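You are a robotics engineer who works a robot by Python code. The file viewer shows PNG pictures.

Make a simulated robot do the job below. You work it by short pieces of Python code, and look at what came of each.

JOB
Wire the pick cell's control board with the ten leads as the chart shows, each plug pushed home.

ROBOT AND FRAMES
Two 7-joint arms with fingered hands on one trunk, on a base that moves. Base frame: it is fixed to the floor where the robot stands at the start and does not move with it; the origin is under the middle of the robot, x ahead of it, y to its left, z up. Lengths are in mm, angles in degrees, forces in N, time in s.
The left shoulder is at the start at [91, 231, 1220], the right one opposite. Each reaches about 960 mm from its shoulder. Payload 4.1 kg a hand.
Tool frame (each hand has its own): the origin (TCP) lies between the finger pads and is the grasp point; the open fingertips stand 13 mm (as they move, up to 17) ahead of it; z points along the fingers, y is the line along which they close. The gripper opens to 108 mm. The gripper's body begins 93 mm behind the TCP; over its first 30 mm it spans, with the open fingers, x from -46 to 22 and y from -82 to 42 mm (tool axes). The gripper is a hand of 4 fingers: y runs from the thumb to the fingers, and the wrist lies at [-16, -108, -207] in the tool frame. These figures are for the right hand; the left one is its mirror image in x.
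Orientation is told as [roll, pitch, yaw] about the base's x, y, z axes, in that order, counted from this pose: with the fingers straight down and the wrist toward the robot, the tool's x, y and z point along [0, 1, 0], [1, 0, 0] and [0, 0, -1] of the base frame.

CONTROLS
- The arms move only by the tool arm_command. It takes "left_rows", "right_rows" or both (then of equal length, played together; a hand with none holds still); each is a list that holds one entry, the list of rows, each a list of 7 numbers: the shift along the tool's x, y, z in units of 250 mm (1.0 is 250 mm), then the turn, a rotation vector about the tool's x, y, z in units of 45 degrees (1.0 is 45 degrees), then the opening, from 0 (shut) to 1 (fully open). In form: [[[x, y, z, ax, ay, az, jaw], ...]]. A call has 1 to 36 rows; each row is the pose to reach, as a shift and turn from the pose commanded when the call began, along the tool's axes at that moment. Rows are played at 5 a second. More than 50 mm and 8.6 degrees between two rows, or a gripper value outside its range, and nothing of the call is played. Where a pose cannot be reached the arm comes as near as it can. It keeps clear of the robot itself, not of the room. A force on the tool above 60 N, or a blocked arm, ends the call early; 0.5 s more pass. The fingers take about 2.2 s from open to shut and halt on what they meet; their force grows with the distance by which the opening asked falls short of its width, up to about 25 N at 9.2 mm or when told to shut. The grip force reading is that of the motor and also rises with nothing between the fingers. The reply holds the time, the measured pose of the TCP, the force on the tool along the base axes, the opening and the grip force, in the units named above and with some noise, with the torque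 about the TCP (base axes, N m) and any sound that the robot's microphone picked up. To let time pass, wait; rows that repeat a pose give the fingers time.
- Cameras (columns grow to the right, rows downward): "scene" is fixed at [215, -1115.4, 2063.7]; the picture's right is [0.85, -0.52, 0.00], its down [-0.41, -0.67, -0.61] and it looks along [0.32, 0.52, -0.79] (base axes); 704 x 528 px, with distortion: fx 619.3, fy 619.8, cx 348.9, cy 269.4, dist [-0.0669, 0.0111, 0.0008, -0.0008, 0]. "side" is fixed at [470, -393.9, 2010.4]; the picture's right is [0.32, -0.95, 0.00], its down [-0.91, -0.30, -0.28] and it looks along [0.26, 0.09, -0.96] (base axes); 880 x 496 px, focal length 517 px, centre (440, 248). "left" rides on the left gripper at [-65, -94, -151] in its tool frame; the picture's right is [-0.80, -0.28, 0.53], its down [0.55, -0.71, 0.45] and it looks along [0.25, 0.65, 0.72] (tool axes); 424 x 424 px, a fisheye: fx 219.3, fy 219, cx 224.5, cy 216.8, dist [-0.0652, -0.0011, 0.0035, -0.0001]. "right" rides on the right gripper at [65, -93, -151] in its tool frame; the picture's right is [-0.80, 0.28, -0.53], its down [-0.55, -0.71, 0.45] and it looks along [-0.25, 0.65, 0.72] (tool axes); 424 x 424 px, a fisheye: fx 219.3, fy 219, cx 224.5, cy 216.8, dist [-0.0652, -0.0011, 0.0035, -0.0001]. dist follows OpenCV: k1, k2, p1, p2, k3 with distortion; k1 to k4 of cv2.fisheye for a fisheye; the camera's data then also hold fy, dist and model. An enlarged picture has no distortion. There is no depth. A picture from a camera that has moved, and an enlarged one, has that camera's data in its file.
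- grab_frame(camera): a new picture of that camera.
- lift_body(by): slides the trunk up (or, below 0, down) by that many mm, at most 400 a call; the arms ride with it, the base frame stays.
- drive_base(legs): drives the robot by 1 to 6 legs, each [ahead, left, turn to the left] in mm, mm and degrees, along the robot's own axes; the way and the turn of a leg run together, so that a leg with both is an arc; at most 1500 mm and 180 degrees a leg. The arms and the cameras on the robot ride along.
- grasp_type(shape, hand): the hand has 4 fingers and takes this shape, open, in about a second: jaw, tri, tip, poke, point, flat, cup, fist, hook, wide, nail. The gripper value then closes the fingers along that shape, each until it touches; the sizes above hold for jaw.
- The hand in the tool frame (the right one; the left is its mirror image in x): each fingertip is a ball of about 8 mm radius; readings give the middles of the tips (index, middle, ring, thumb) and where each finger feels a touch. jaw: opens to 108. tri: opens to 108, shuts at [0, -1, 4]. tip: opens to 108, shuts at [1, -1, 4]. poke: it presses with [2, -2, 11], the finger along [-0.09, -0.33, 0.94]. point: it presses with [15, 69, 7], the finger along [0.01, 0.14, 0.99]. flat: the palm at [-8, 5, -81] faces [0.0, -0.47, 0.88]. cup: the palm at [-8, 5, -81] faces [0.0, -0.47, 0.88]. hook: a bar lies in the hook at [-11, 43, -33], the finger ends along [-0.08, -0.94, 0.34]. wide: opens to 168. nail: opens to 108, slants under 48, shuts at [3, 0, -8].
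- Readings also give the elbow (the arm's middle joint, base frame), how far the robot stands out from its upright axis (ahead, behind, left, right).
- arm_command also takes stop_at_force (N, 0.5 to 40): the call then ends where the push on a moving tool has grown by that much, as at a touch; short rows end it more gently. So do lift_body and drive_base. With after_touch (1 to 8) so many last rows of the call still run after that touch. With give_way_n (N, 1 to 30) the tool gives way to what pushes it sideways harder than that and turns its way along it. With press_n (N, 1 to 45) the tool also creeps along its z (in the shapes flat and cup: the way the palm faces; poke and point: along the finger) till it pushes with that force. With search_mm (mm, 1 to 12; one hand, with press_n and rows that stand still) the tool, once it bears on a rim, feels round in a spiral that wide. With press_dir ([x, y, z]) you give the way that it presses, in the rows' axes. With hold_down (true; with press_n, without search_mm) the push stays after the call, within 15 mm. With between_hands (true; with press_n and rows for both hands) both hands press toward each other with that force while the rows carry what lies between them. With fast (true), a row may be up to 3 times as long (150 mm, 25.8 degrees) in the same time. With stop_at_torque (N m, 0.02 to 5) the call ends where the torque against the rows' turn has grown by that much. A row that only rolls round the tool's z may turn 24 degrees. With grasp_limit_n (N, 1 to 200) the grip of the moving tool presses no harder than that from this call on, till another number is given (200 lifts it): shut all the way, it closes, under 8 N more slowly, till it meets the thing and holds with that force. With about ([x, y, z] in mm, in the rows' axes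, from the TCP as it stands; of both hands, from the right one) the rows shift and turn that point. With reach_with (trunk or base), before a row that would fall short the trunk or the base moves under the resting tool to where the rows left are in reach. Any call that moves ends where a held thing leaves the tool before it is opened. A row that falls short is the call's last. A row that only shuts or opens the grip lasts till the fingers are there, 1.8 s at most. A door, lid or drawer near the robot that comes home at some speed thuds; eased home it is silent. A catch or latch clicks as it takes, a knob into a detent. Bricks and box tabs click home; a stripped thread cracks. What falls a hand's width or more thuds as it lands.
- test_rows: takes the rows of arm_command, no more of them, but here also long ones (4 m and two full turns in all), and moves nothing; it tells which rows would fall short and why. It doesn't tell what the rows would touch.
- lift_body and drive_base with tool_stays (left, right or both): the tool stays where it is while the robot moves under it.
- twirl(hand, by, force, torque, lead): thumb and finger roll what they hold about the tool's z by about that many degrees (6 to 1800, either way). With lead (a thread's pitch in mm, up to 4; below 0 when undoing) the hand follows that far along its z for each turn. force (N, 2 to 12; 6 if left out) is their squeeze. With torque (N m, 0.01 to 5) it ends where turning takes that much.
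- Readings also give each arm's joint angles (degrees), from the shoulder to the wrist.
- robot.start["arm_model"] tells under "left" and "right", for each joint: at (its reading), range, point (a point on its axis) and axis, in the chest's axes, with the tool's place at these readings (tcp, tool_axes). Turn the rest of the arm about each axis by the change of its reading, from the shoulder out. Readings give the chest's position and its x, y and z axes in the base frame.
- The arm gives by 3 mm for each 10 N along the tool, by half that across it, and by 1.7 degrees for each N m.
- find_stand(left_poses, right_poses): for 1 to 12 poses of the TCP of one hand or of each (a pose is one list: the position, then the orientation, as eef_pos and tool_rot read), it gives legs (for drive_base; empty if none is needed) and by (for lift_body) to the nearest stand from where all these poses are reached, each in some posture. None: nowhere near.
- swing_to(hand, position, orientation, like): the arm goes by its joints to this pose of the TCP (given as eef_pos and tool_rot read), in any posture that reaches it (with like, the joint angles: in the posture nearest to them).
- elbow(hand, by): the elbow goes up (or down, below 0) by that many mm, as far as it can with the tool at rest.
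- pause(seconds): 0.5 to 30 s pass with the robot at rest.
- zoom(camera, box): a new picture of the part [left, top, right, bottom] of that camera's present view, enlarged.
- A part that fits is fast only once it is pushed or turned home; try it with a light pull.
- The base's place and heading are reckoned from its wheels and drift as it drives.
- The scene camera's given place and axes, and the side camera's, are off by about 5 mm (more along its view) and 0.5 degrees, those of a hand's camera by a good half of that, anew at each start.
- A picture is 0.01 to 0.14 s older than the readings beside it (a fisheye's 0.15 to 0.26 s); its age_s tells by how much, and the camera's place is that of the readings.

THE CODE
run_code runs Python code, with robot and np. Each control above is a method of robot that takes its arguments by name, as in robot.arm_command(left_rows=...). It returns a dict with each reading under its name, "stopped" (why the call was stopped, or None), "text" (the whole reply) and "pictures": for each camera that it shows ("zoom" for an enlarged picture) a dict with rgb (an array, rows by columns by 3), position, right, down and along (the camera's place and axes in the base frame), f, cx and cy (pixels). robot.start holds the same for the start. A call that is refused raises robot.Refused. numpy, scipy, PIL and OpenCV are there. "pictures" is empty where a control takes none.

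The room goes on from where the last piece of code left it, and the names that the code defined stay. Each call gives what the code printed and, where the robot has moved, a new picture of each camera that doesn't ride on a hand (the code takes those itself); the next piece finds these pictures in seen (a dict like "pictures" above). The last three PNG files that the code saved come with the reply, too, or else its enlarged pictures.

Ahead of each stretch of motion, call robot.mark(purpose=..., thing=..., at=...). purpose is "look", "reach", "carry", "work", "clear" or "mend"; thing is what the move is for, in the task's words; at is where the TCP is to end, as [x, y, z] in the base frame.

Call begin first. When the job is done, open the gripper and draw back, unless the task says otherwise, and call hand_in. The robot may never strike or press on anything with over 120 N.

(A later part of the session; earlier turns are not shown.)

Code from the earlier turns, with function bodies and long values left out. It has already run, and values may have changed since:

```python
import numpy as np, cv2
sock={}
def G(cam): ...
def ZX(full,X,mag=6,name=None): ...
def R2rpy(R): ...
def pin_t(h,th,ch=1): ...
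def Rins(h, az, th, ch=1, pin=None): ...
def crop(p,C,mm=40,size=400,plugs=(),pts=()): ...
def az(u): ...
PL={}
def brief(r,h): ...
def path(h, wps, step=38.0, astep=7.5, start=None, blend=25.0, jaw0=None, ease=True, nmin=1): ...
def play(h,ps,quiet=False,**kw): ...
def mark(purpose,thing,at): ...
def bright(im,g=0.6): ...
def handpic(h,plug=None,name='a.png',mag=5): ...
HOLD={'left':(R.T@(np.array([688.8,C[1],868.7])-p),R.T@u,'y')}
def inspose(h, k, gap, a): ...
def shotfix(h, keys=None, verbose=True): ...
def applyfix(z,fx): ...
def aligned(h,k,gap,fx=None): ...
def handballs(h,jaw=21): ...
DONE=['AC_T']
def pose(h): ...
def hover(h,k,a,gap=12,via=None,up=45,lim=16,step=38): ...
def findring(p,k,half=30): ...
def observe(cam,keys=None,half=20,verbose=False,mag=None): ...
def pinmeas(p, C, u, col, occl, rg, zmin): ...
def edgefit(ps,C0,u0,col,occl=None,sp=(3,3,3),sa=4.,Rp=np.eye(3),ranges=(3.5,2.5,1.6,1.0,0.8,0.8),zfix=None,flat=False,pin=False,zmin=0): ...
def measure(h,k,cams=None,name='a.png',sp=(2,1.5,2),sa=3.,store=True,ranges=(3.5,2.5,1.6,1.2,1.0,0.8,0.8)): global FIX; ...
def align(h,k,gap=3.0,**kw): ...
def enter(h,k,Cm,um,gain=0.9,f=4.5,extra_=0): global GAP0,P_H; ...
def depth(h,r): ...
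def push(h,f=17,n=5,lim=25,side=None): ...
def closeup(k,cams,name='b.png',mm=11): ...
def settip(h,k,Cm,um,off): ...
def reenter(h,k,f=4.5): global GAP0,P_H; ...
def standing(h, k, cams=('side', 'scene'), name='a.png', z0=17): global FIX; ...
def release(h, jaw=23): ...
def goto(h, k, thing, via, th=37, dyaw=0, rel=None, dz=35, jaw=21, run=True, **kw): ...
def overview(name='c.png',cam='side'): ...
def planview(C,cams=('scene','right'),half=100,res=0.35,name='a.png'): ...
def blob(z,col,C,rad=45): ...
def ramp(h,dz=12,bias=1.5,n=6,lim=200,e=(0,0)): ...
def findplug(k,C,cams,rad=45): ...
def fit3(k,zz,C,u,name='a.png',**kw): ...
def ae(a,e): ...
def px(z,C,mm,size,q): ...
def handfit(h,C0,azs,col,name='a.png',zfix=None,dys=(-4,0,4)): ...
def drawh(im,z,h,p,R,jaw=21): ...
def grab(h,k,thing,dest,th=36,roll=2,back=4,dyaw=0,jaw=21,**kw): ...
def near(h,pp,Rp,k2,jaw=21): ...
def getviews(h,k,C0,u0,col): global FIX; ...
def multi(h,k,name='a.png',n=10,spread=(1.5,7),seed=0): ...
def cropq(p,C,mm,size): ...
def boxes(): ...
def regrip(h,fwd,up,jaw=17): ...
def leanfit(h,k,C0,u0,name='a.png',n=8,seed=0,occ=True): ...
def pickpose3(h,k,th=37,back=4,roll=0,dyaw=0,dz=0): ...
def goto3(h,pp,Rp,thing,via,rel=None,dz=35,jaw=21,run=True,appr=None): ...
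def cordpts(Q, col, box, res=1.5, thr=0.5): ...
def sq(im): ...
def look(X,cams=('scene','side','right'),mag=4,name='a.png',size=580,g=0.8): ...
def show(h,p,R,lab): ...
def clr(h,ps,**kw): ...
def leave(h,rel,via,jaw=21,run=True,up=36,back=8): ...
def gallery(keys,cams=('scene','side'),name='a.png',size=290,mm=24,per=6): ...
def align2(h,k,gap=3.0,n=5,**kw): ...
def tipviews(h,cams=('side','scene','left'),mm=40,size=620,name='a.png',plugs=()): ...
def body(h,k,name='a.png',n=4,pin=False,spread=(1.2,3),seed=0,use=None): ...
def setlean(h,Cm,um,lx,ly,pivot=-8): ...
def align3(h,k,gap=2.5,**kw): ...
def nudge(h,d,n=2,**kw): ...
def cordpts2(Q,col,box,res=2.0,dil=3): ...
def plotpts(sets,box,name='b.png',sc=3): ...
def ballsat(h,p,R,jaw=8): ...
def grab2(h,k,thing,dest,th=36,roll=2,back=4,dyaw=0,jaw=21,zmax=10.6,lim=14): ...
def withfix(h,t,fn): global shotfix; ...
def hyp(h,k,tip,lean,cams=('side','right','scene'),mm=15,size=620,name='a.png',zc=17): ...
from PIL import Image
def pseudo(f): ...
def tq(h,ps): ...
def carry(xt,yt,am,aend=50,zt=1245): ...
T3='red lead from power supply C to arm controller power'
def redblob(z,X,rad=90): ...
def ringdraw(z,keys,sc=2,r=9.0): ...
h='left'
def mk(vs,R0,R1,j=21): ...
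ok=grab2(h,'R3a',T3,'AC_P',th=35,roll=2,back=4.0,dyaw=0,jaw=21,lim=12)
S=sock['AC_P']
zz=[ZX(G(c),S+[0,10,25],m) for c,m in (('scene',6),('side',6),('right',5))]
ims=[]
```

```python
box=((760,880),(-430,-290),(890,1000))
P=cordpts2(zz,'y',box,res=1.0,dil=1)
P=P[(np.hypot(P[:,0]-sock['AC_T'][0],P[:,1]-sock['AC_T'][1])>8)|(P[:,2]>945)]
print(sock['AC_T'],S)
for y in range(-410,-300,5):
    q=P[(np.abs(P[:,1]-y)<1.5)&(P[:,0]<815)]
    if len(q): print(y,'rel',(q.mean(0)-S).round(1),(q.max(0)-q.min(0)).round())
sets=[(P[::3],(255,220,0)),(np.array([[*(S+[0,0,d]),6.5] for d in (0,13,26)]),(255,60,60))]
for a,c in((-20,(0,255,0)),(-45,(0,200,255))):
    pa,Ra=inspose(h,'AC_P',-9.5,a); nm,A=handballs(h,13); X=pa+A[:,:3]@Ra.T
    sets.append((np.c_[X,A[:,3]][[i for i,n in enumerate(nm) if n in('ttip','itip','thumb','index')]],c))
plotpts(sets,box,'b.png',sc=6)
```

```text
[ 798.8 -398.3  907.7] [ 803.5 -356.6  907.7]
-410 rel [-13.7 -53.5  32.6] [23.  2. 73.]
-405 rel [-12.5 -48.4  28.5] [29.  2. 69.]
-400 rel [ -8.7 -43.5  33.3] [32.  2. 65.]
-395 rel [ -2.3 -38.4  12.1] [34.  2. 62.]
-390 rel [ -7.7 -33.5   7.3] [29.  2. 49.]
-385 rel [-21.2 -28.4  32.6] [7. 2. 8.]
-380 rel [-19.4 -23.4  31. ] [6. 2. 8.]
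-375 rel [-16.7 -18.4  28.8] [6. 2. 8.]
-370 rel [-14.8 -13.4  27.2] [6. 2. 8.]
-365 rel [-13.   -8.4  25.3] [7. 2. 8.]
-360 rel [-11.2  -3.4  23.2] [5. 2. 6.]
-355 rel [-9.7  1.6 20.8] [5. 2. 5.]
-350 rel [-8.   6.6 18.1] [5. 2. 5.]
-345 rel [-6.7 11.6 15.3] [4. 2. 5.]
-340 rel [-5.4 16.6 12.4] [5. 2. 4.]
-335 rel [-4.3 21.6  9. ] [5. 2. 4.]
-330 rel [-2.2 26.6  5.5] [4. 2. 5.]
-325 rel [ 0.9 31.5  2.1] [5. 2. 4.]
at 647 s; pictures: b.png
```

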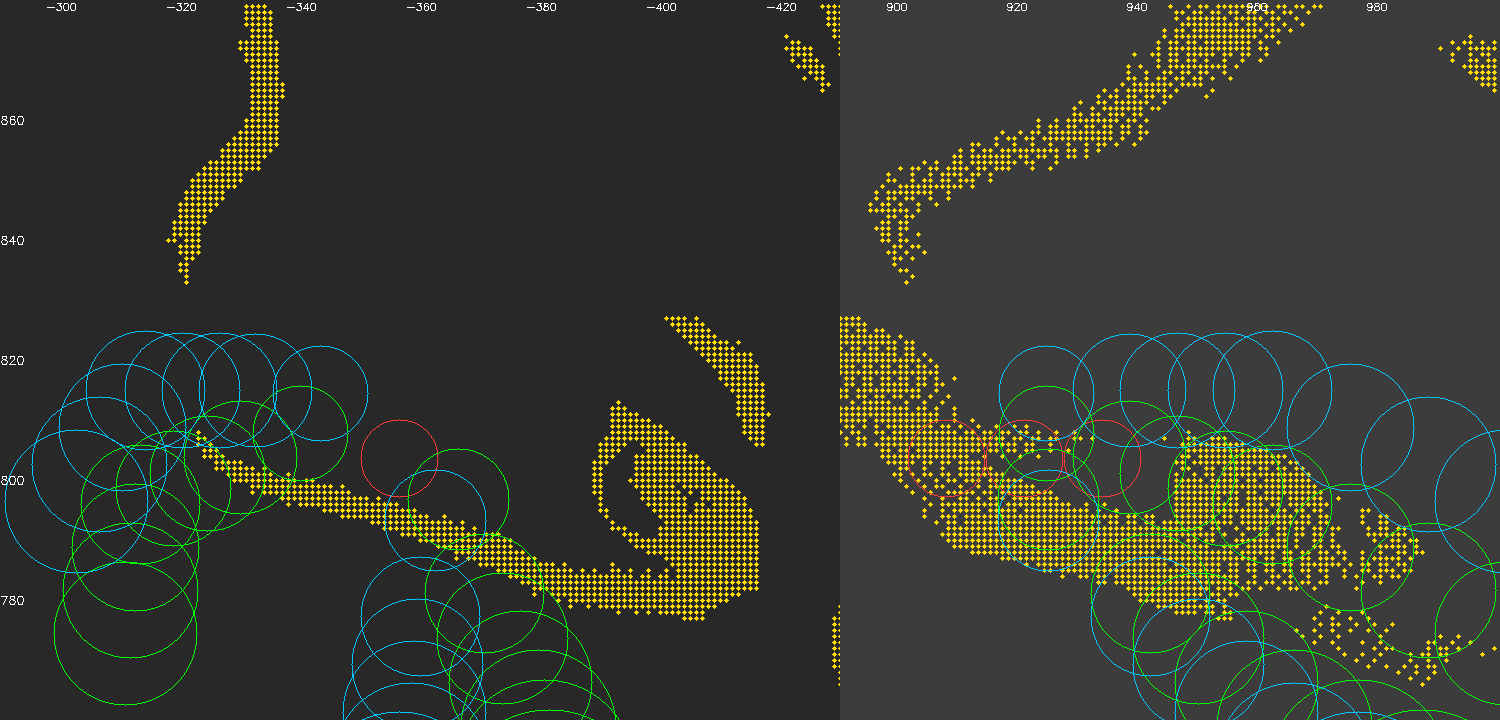

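```python
mark('carry',T3,sock['AC_P']+[0,0,50])
r=hover(h,'AC_P',-14,gap=16,via=[(795,52,930,0.03),(770,15,985,.18),(715,-100,1030,.55),(720,-270,1035,.95),(790,-348,1000,1),(803,-353,975,1)],lim=12,step=32)
if r is not None:
    Cm,um=body(h,'AC_P',n=6,spread=(1.2,4))
```

```text
clear: ttip/sleeveAC_T 20@21, ttip/plugAC_T 22@21, thumb/sleeveAC_T 24@21
test: every row is in reach
left fingertips at the last pose, as now bent (base frame): [[807.0, -346.0, 951.0], [757.0, -345.0, 1001.0], [738.0, -342.0, 996.0], [799.0, -369.0, 951.0]]
left t 653.5 pos [800.6, -353.8, 953.3] rot [-35.1, -0.2, 75.9] F [-0.7, -1.2, -0.3] T [-0.02, -0.04, 0.05] open 4.2 grip 5.4 q [89, 37, -87, 86, -130, 97, -17]  
 touch [[-3.0, 4.0, 6.2], None, None, [-2.1, -8.5, 5.4]] None
no sockets seen
shift [0. 0. 0.]
119 tool [ 1.2 -6.4  9.7] tip [-2.3 -3.1 16.4] lean [-2.3  0.5] {'n': [20, 29, 20, 17], 'pin': [], 'rms': 0.22, 'tipsd': [0.39, 0.39, 0.25]}
119 tool [ 1.3 -6.4  9.7] tip [-2.2 -3.  16.4] lean [-2.1  0.7] {'n': [21, 29, 21, 17], 'pin': [], 'rms': 0.24, 'tipsd': [0.38, 0.37, 0.24]}
118 tool [ 1.2 -6.4  9.7] tip [-2.3 -3.1 16.4] lean [-2.5  0.4] {'n': [20, 29, 19, 17], 'pin': [], 'rms': 0.22, 'tipsd': [0.4, 0.39, 0.25]}
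at 654 s; pictures: scene, side, a.png
```

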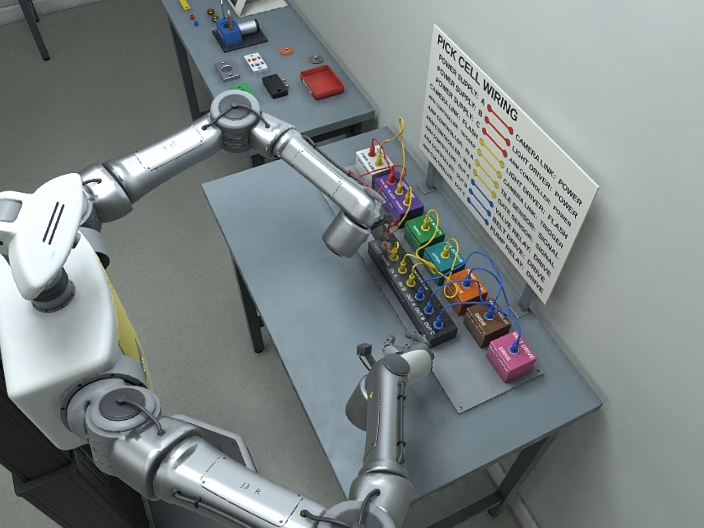

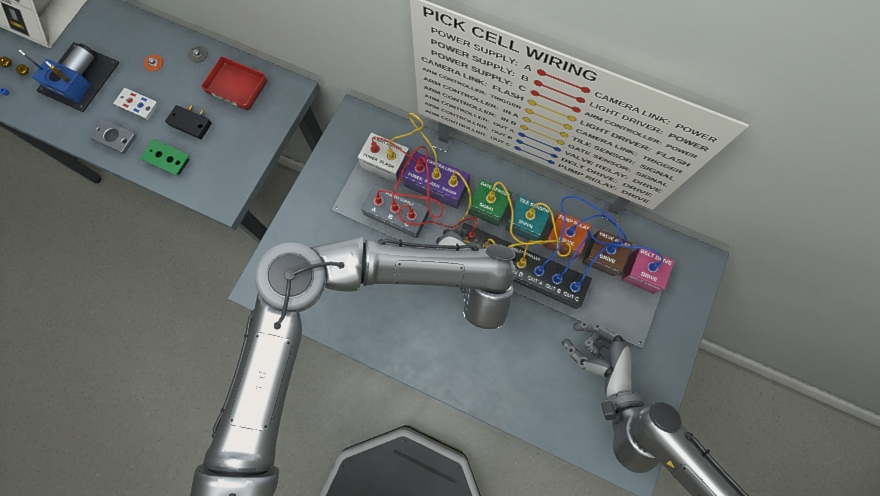

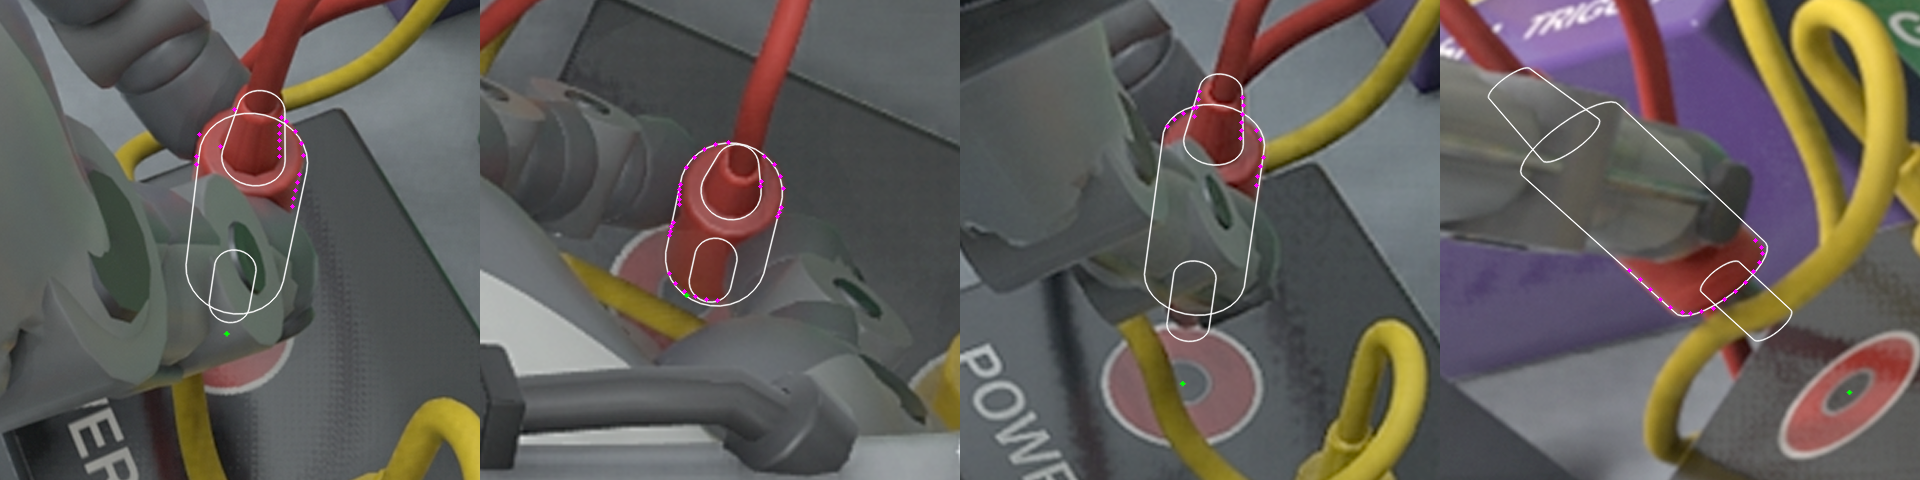

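```python
Hs=HOLD[h]
Cm,um=body(h,'AC_P',n=6,spread=(0.8,3),use=[1,2,3])
f=G('left'); z=ZX(f,sock['AC_P']+[30,-20,0],2.4)
Image.fromarray(ringdraw(z,['AC_P','AC_T','IN_A','GATE','CL_T','CL_F','PS_C','TILE'],3,r=10.5)).save('b.png')
```

```text
no sockets seen
shift [0. 0. 0.]
103 tool [ 1.1 -6.3  9.8] tip [-2.1 -2.7 16.4] lean [-2.3  1.1] {'n': [28, 20, 17], 'pin': [], 'rms': 0.13, 'tipsd': [0.37, 0.39, 0.25]}
103 tool [ 1.1 -6.3  9.7] tip [-2.1 -2.8 16.4] lean [-2.3  1.1] {'n': [28, 20, 17], 'pin': [], 'rms': 0.13, 'tipsd': [0.37, 0.39, 0.25]}
103 tool [ 1.1 -6.3  9.8] tip [-2.  -2.7 16.4] lean [-2.2  1.2] {'n': [28, 20, 17], 'pin': [], 'rms': 0.13, 'tipsd': [0.36, 0.39, 0.24]}
at 654 s; pictures: a.png, b.png
```

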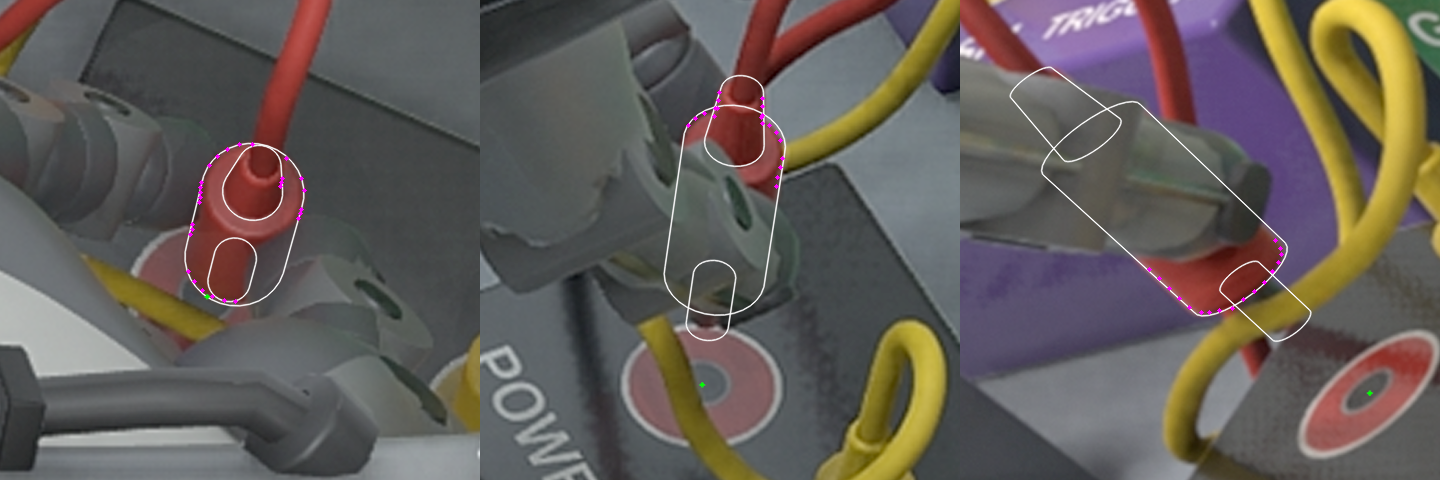

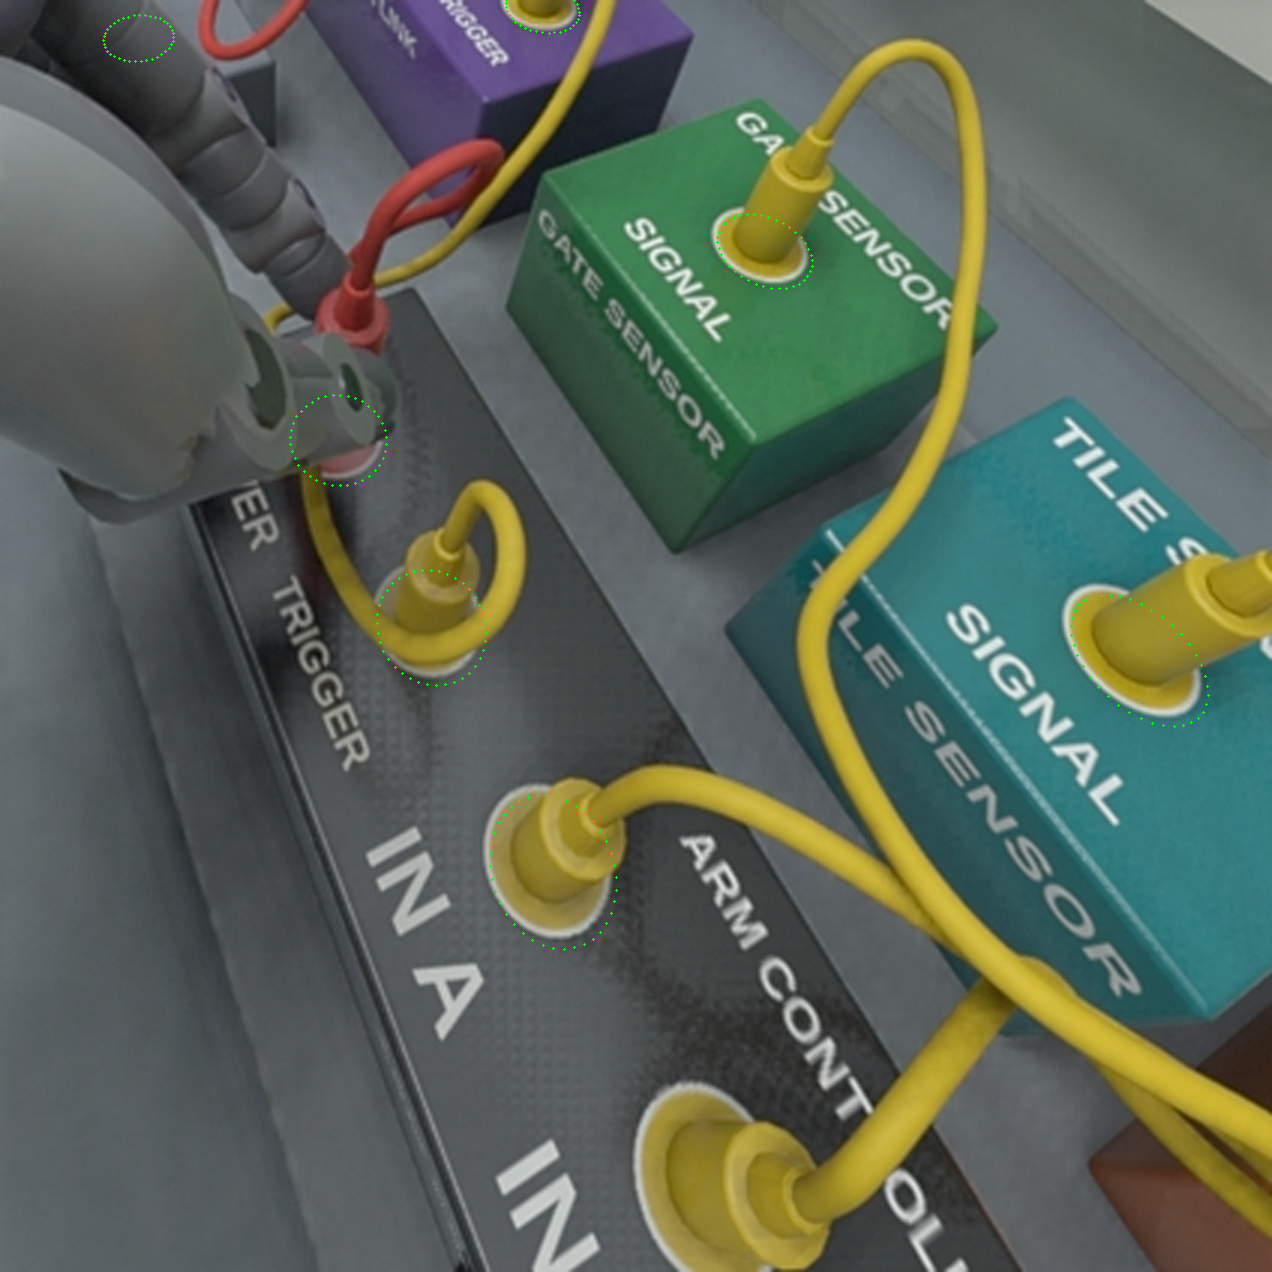

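```python
pa,Ra=aligned(h,'AC_P',2.5); p,R=pose(h); print(pa-p,R2rpy(Ra),clr(h,(pa,Ra,13)))
ps=path(h,[(pa+[1.5,0,11],Ra,0),(pa+[1.0,0,5],Ra,0),(pa,Ra,0)],step=5,astep=2.5,blend=3); ps+=[ps[-1]]*2
r=play(h,ps,quiet=True); brief(r,h); print(r.get('left_touch'))
Cm,um=body(h,'AC_P',n=6,spread=(0.8,2),use=[1,2,3])
closeup('AC_P',('right','scene','side'))
```

```text
[  0.9   3.3 -14.2] [-37.5   0.3  75.9] clear: ttip/plugAC_T 21@0, thumb/sleeveAC_T 21@0, ttip/AC 22@0, itip/AC 22@0
left t 655.1 pos [800.1, -350.2, 940.2] rot [-37.7, 0.6, 76.0] F [-0.3, -1.0, 0.2] T [0.04, -0.02, 0.03] open 3.6 grip 5.4 q [88, 37, -87, 87, -132, 96, -14]  
[[-3.4, 3.7, 6.0], None, None, [-1.2, -9.0, 5.5]]
no sockets seen
shift [0. 0. 0.]
100 tool [ 1.9 -4.   8. ] tip [-0.3  1.1  2.1] lean [-0.3 -0.2] {'n': [31, 20, 13], 'pin': [], 'rms': 0.14, 'tipsd': [0.36, 0.32, 0.23]}
100 tool [ 1.9 -4.   8. ] tip [-0.3  1.1  2.1] lean [-0.3 -0.2] {'n': [31, 20, 13], 'pin': [], 'rms': 0.14, 'tipsd': [0.36, 0.32, 0.23]}
100 tool [ 1.9 -4.   8. ] tip [-0.3  1.1  2.1] lean [-0.4 -0.2] {'n': [31, 20, 13], 'pin': [], 'rms': 0.14, 'tipsd': [0.37, 0.33, 0.23]}
at 655 s; pictures: scene, side, a.png, b.png
```

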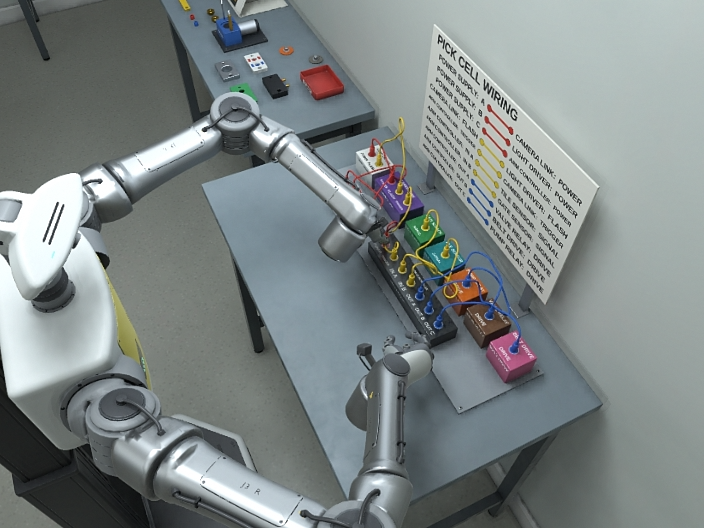

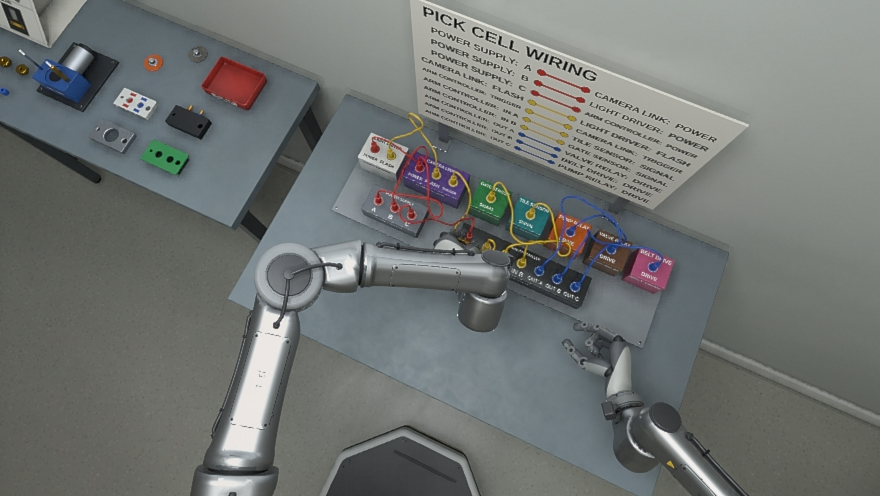

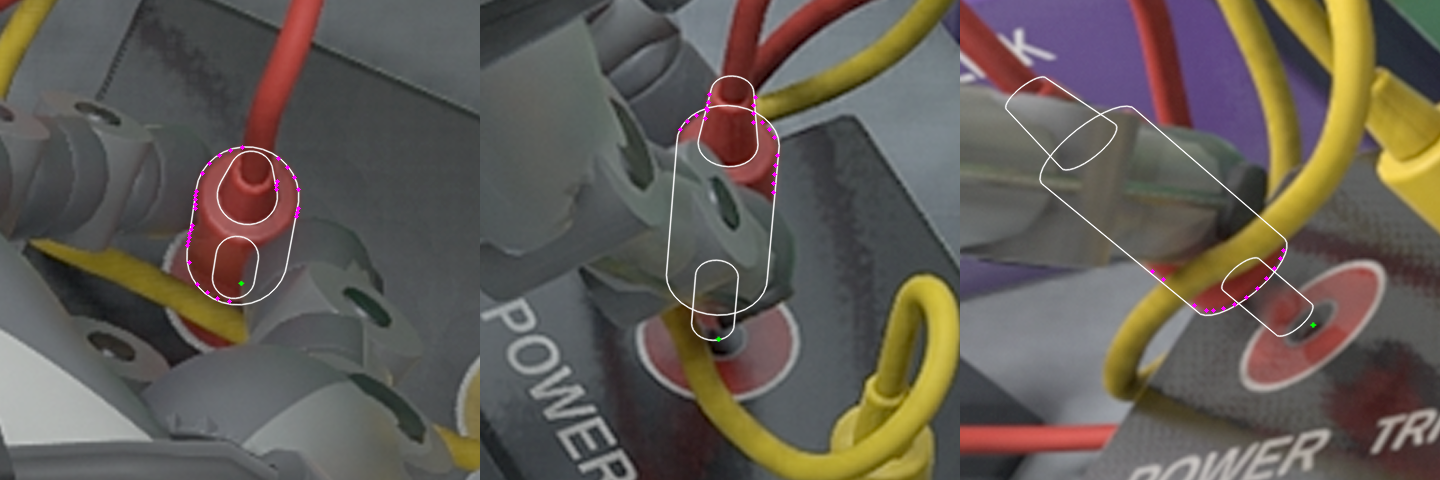

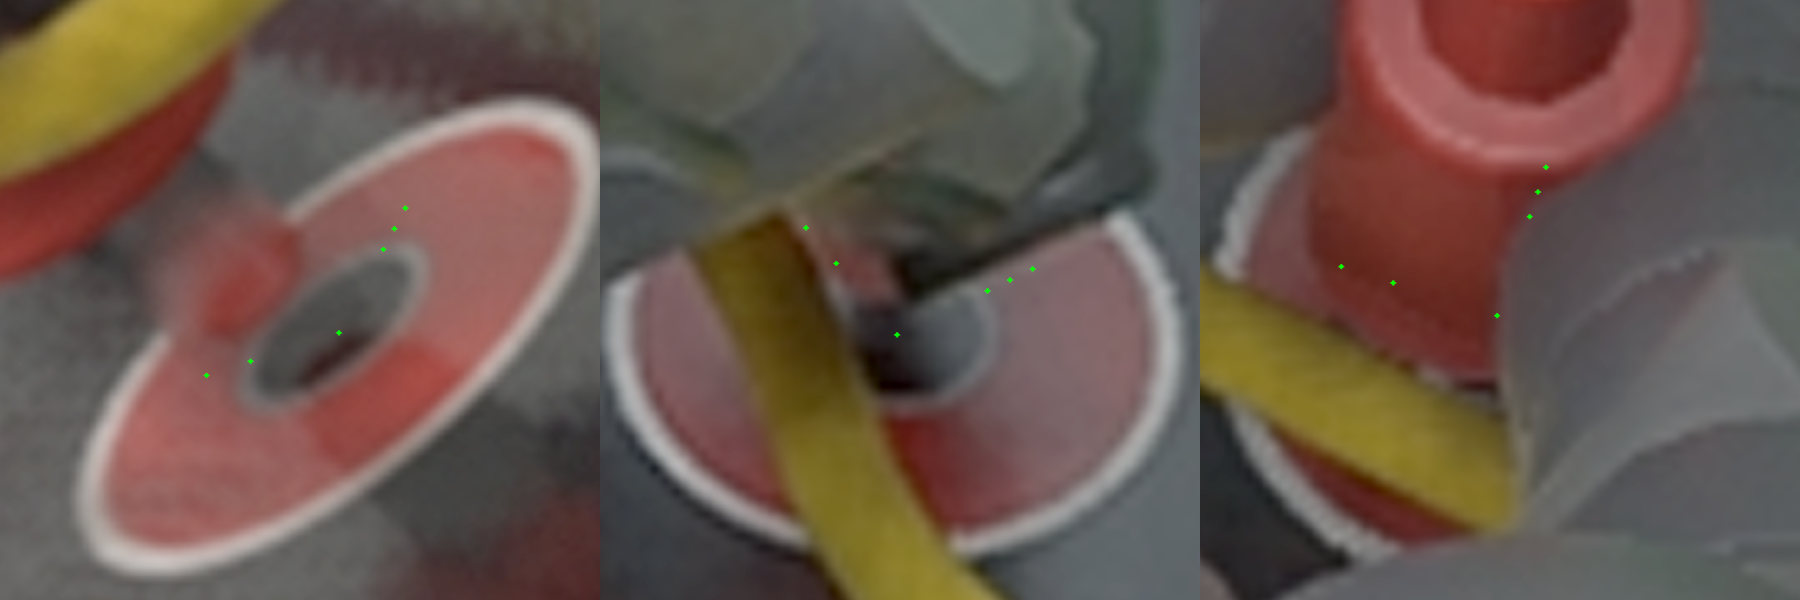

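```python
mark('work',T3,pose(h)[0]-[0,0,12])
r=enter(h,'AC_P',Cm,um,gain=0.9); dp=depth(h,r)
Cm,um=body(h,'AC_P',n=6,spread=(0.8,2),use=[1,2,3])
print(np.array(r['left_fingertips'])[[0,3]].tolist())
```

```text
left t 657.4 pos [801.0, -351.5, 933.8] rot [-37.7, 0.7, 76.0] F [0.0, -0.2, 0.7] T [-0.01, 0.01, 0.0] open 2.3 grip 11.2 q [87, 37, -88, 87, -133, 95, -14] STOP stopped in row 8 (left hand): the force on the tool changed by as much as was asked; the commanded pose now lies on the row's line, as far along as the tool got
 depth by arm 3.2 shift [ 0.9 -0.9] touch [[-2.3, 4.0, 5.8], None, None, [-1.6, -8.3, 5.3]] heard None mean None
 depth by arm 3.2 shift [ 0.9 -0.9] touch [[-2.3, 4.0, 5.8], None, None, [-1.6, -8.3, 5.3]] heard None mean None
no sockets seen
shift [0. 0. 0.]
103 tool [ 2.2 -4.4  8.7] tip [-0.7 -0.8 -2.9] lean [-3.5 -2.3] {'n': [28, 20, 14], 'pin': [], 'rms': 0.1, 'tipsd': [0.48, 0.39, 0.25]}
102 tool [ 2.1 -4.4  8.7] tip [-0.5 -0.7 -2.9] lean [-3.3 -2.1] {'n': [28, 20, 14], 'pin': [], 'rms': 0.11, 'tipsd': [0.48, 0.38, 0.24]}
102 tool [ 2.1 -4.4  8.7] tip [-0.5 -0.7 -2.9] lean [-3.2 -2.1] {'n': [28, 20, 14], 'pin': [], 'rms': 0.11, 'tipsd': [0.49, 0.38, 0.24]}
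[[-1.6, 9.6, 5.5], [-0.4, -13.6, 3.9]]
at 657 s; pictures: scene, side, a.png
```

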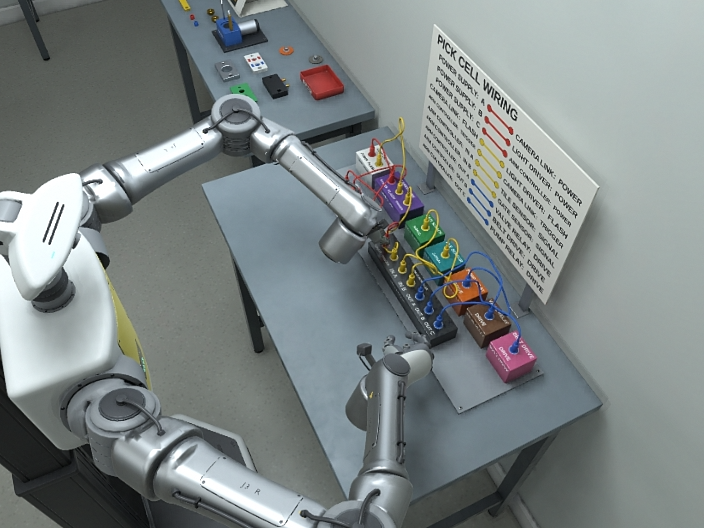

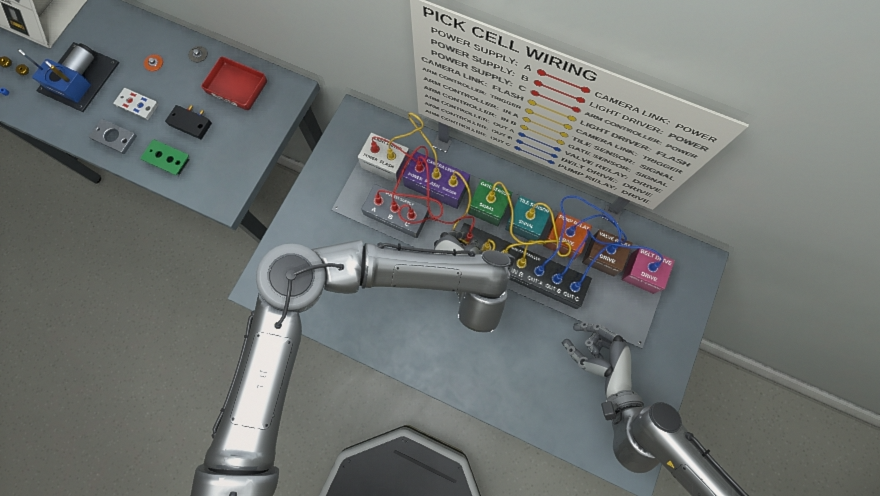

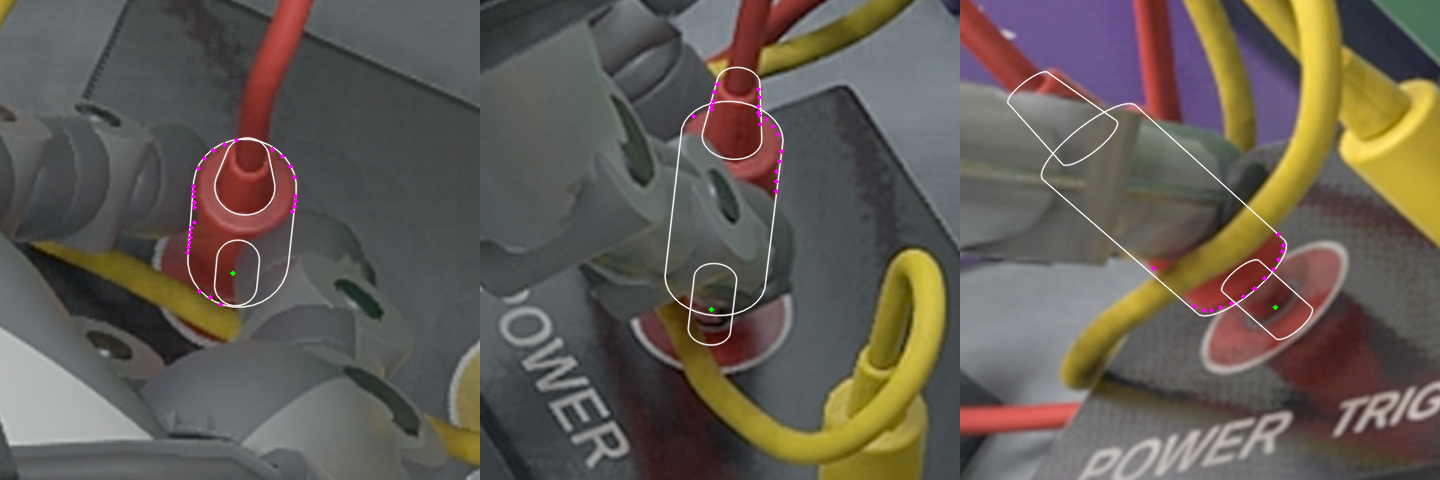

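```python
r=ramp(h,14,0.5,8,e=(-0.7,-0.7)); print(r.get('heard'), np.array(r['left_fingertips'])[[0,3]].tolist())
Cm,um=body(h,'AC_P',n=8,spread=(1.2,2),use=[1,2,3])
```

```text
left t 659.7 pos [799.0, -351.9, 928.1] rot [-38.0, 0.5, 76.0] F [-2.2, 1.6, 14.5] T [-0.01, -0.1, 0.0] open 0.7 grip 25.0 q [86, 36, -88, 86, -134, 95, -13]  
 depth by arm 10.2 shift [-1.2 -1.1] touch [[-1.9, 3.5, 5.5], None, None, [-2.5, -6.7, 4.8]] heard snap mean None
snap [[-2.6, 8.1, 4.6], [0.2, -12.5, 3.6]]
no sockets seen
shift [0. 0. 0.]
83 tool [ 1.3 -6.7  8. ] tip [-5.7 -6.9 -9.1] lean [-10.5 -12.4] {'n': [20, 23, 14], 'pin': [], 'rms': 0.19, 'tipsd': [1.13, 1.23, 0.66]}
81 tool [ 1.3 -6.5  8.1] tip [-5.3 -6.4 -9.3] lean [ -9.8 -11.5] {'n': [20, 22, 14], 'pin': [], 'rms': 0.19, 'tipsd': [0.99, 1.09, 0.55]}
81 tool [ 1.3 -6.5  8.2] tip [-5.4 -6.5 -9.3] lean [ -9.9 -11.8] {'n': [20, 22, 14], 'pin': [], 'rms': 0.19, 'tipsd': [1.04, 1.15, 0.59]}
at 660 s; pictures: scene, side, a.png
```

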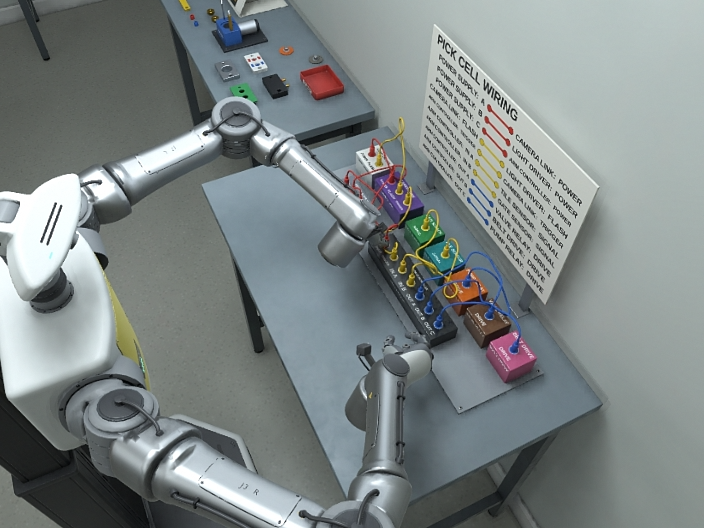

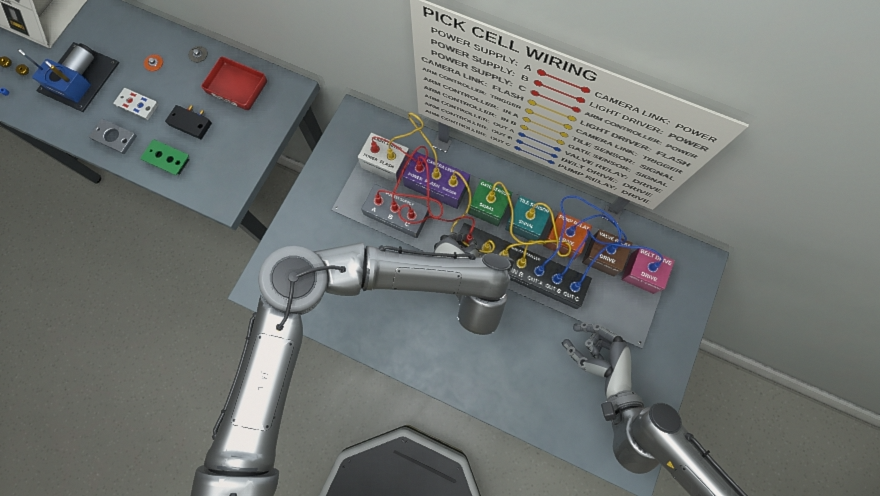

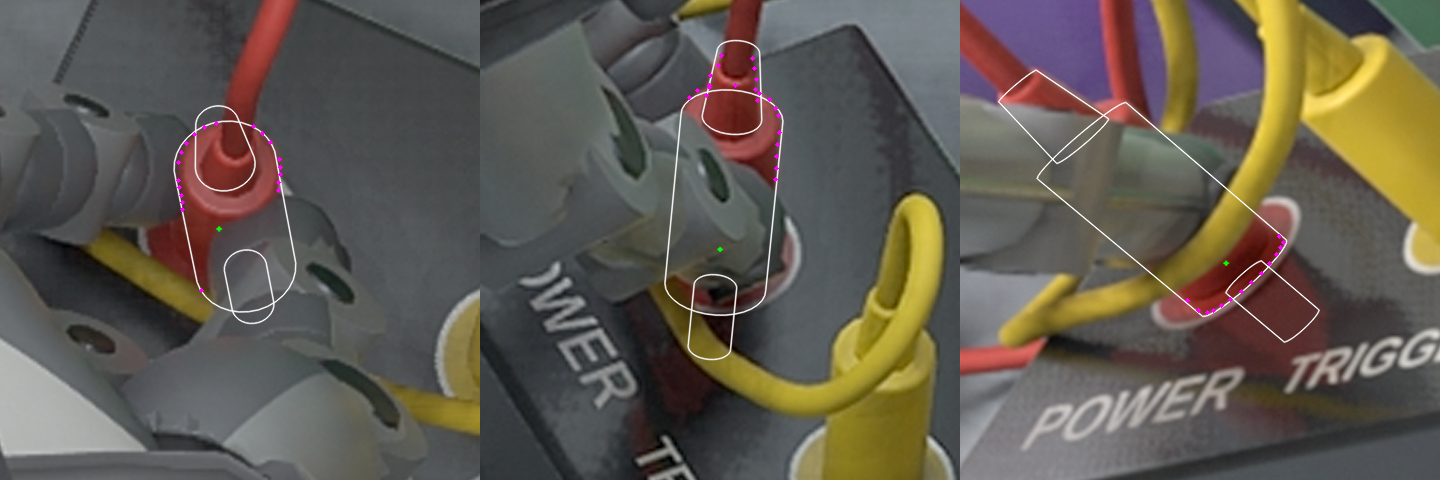

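```python
DONE.append('AC_P')
p,R=pose(h)
r=leave(h,T3,[(np.array([745,-325,1025.]),R,30),(np.array([630,-230,1070.]),Rins(h,-25,38),90)],up=42,back=6)
gallery(DONE[:12],cams=('scene','side'),name='a.png')
gallery(DONE[12:],cams=('scene','side'),name='b.png')
print(len(set(DONE)),set(sock)-set(DONE))
```

```text
9 rows clear: 
test: every row is in reach
left fingertips at the last pose, as now bent (base frame): [[639.0, -226.0, 1062.0], [590.0, -214.0, 1109.0], [571.0, -207.0, 1104.0], [628.0, -243.0, 1062.0]]
left t 663.4 pos [629.8, -231.1, 1069.7] rot [-38.0, -0.1, 64.9] F [0.6, -0.1, 1.2] T [-0.04, 0.01, -0.01] open 69.1 grip 0.1 q [100, 68, -87, 134, -122, 100, -11]  
20 set()
at 664 s; pictures: scene, side, a.png, b.png
```

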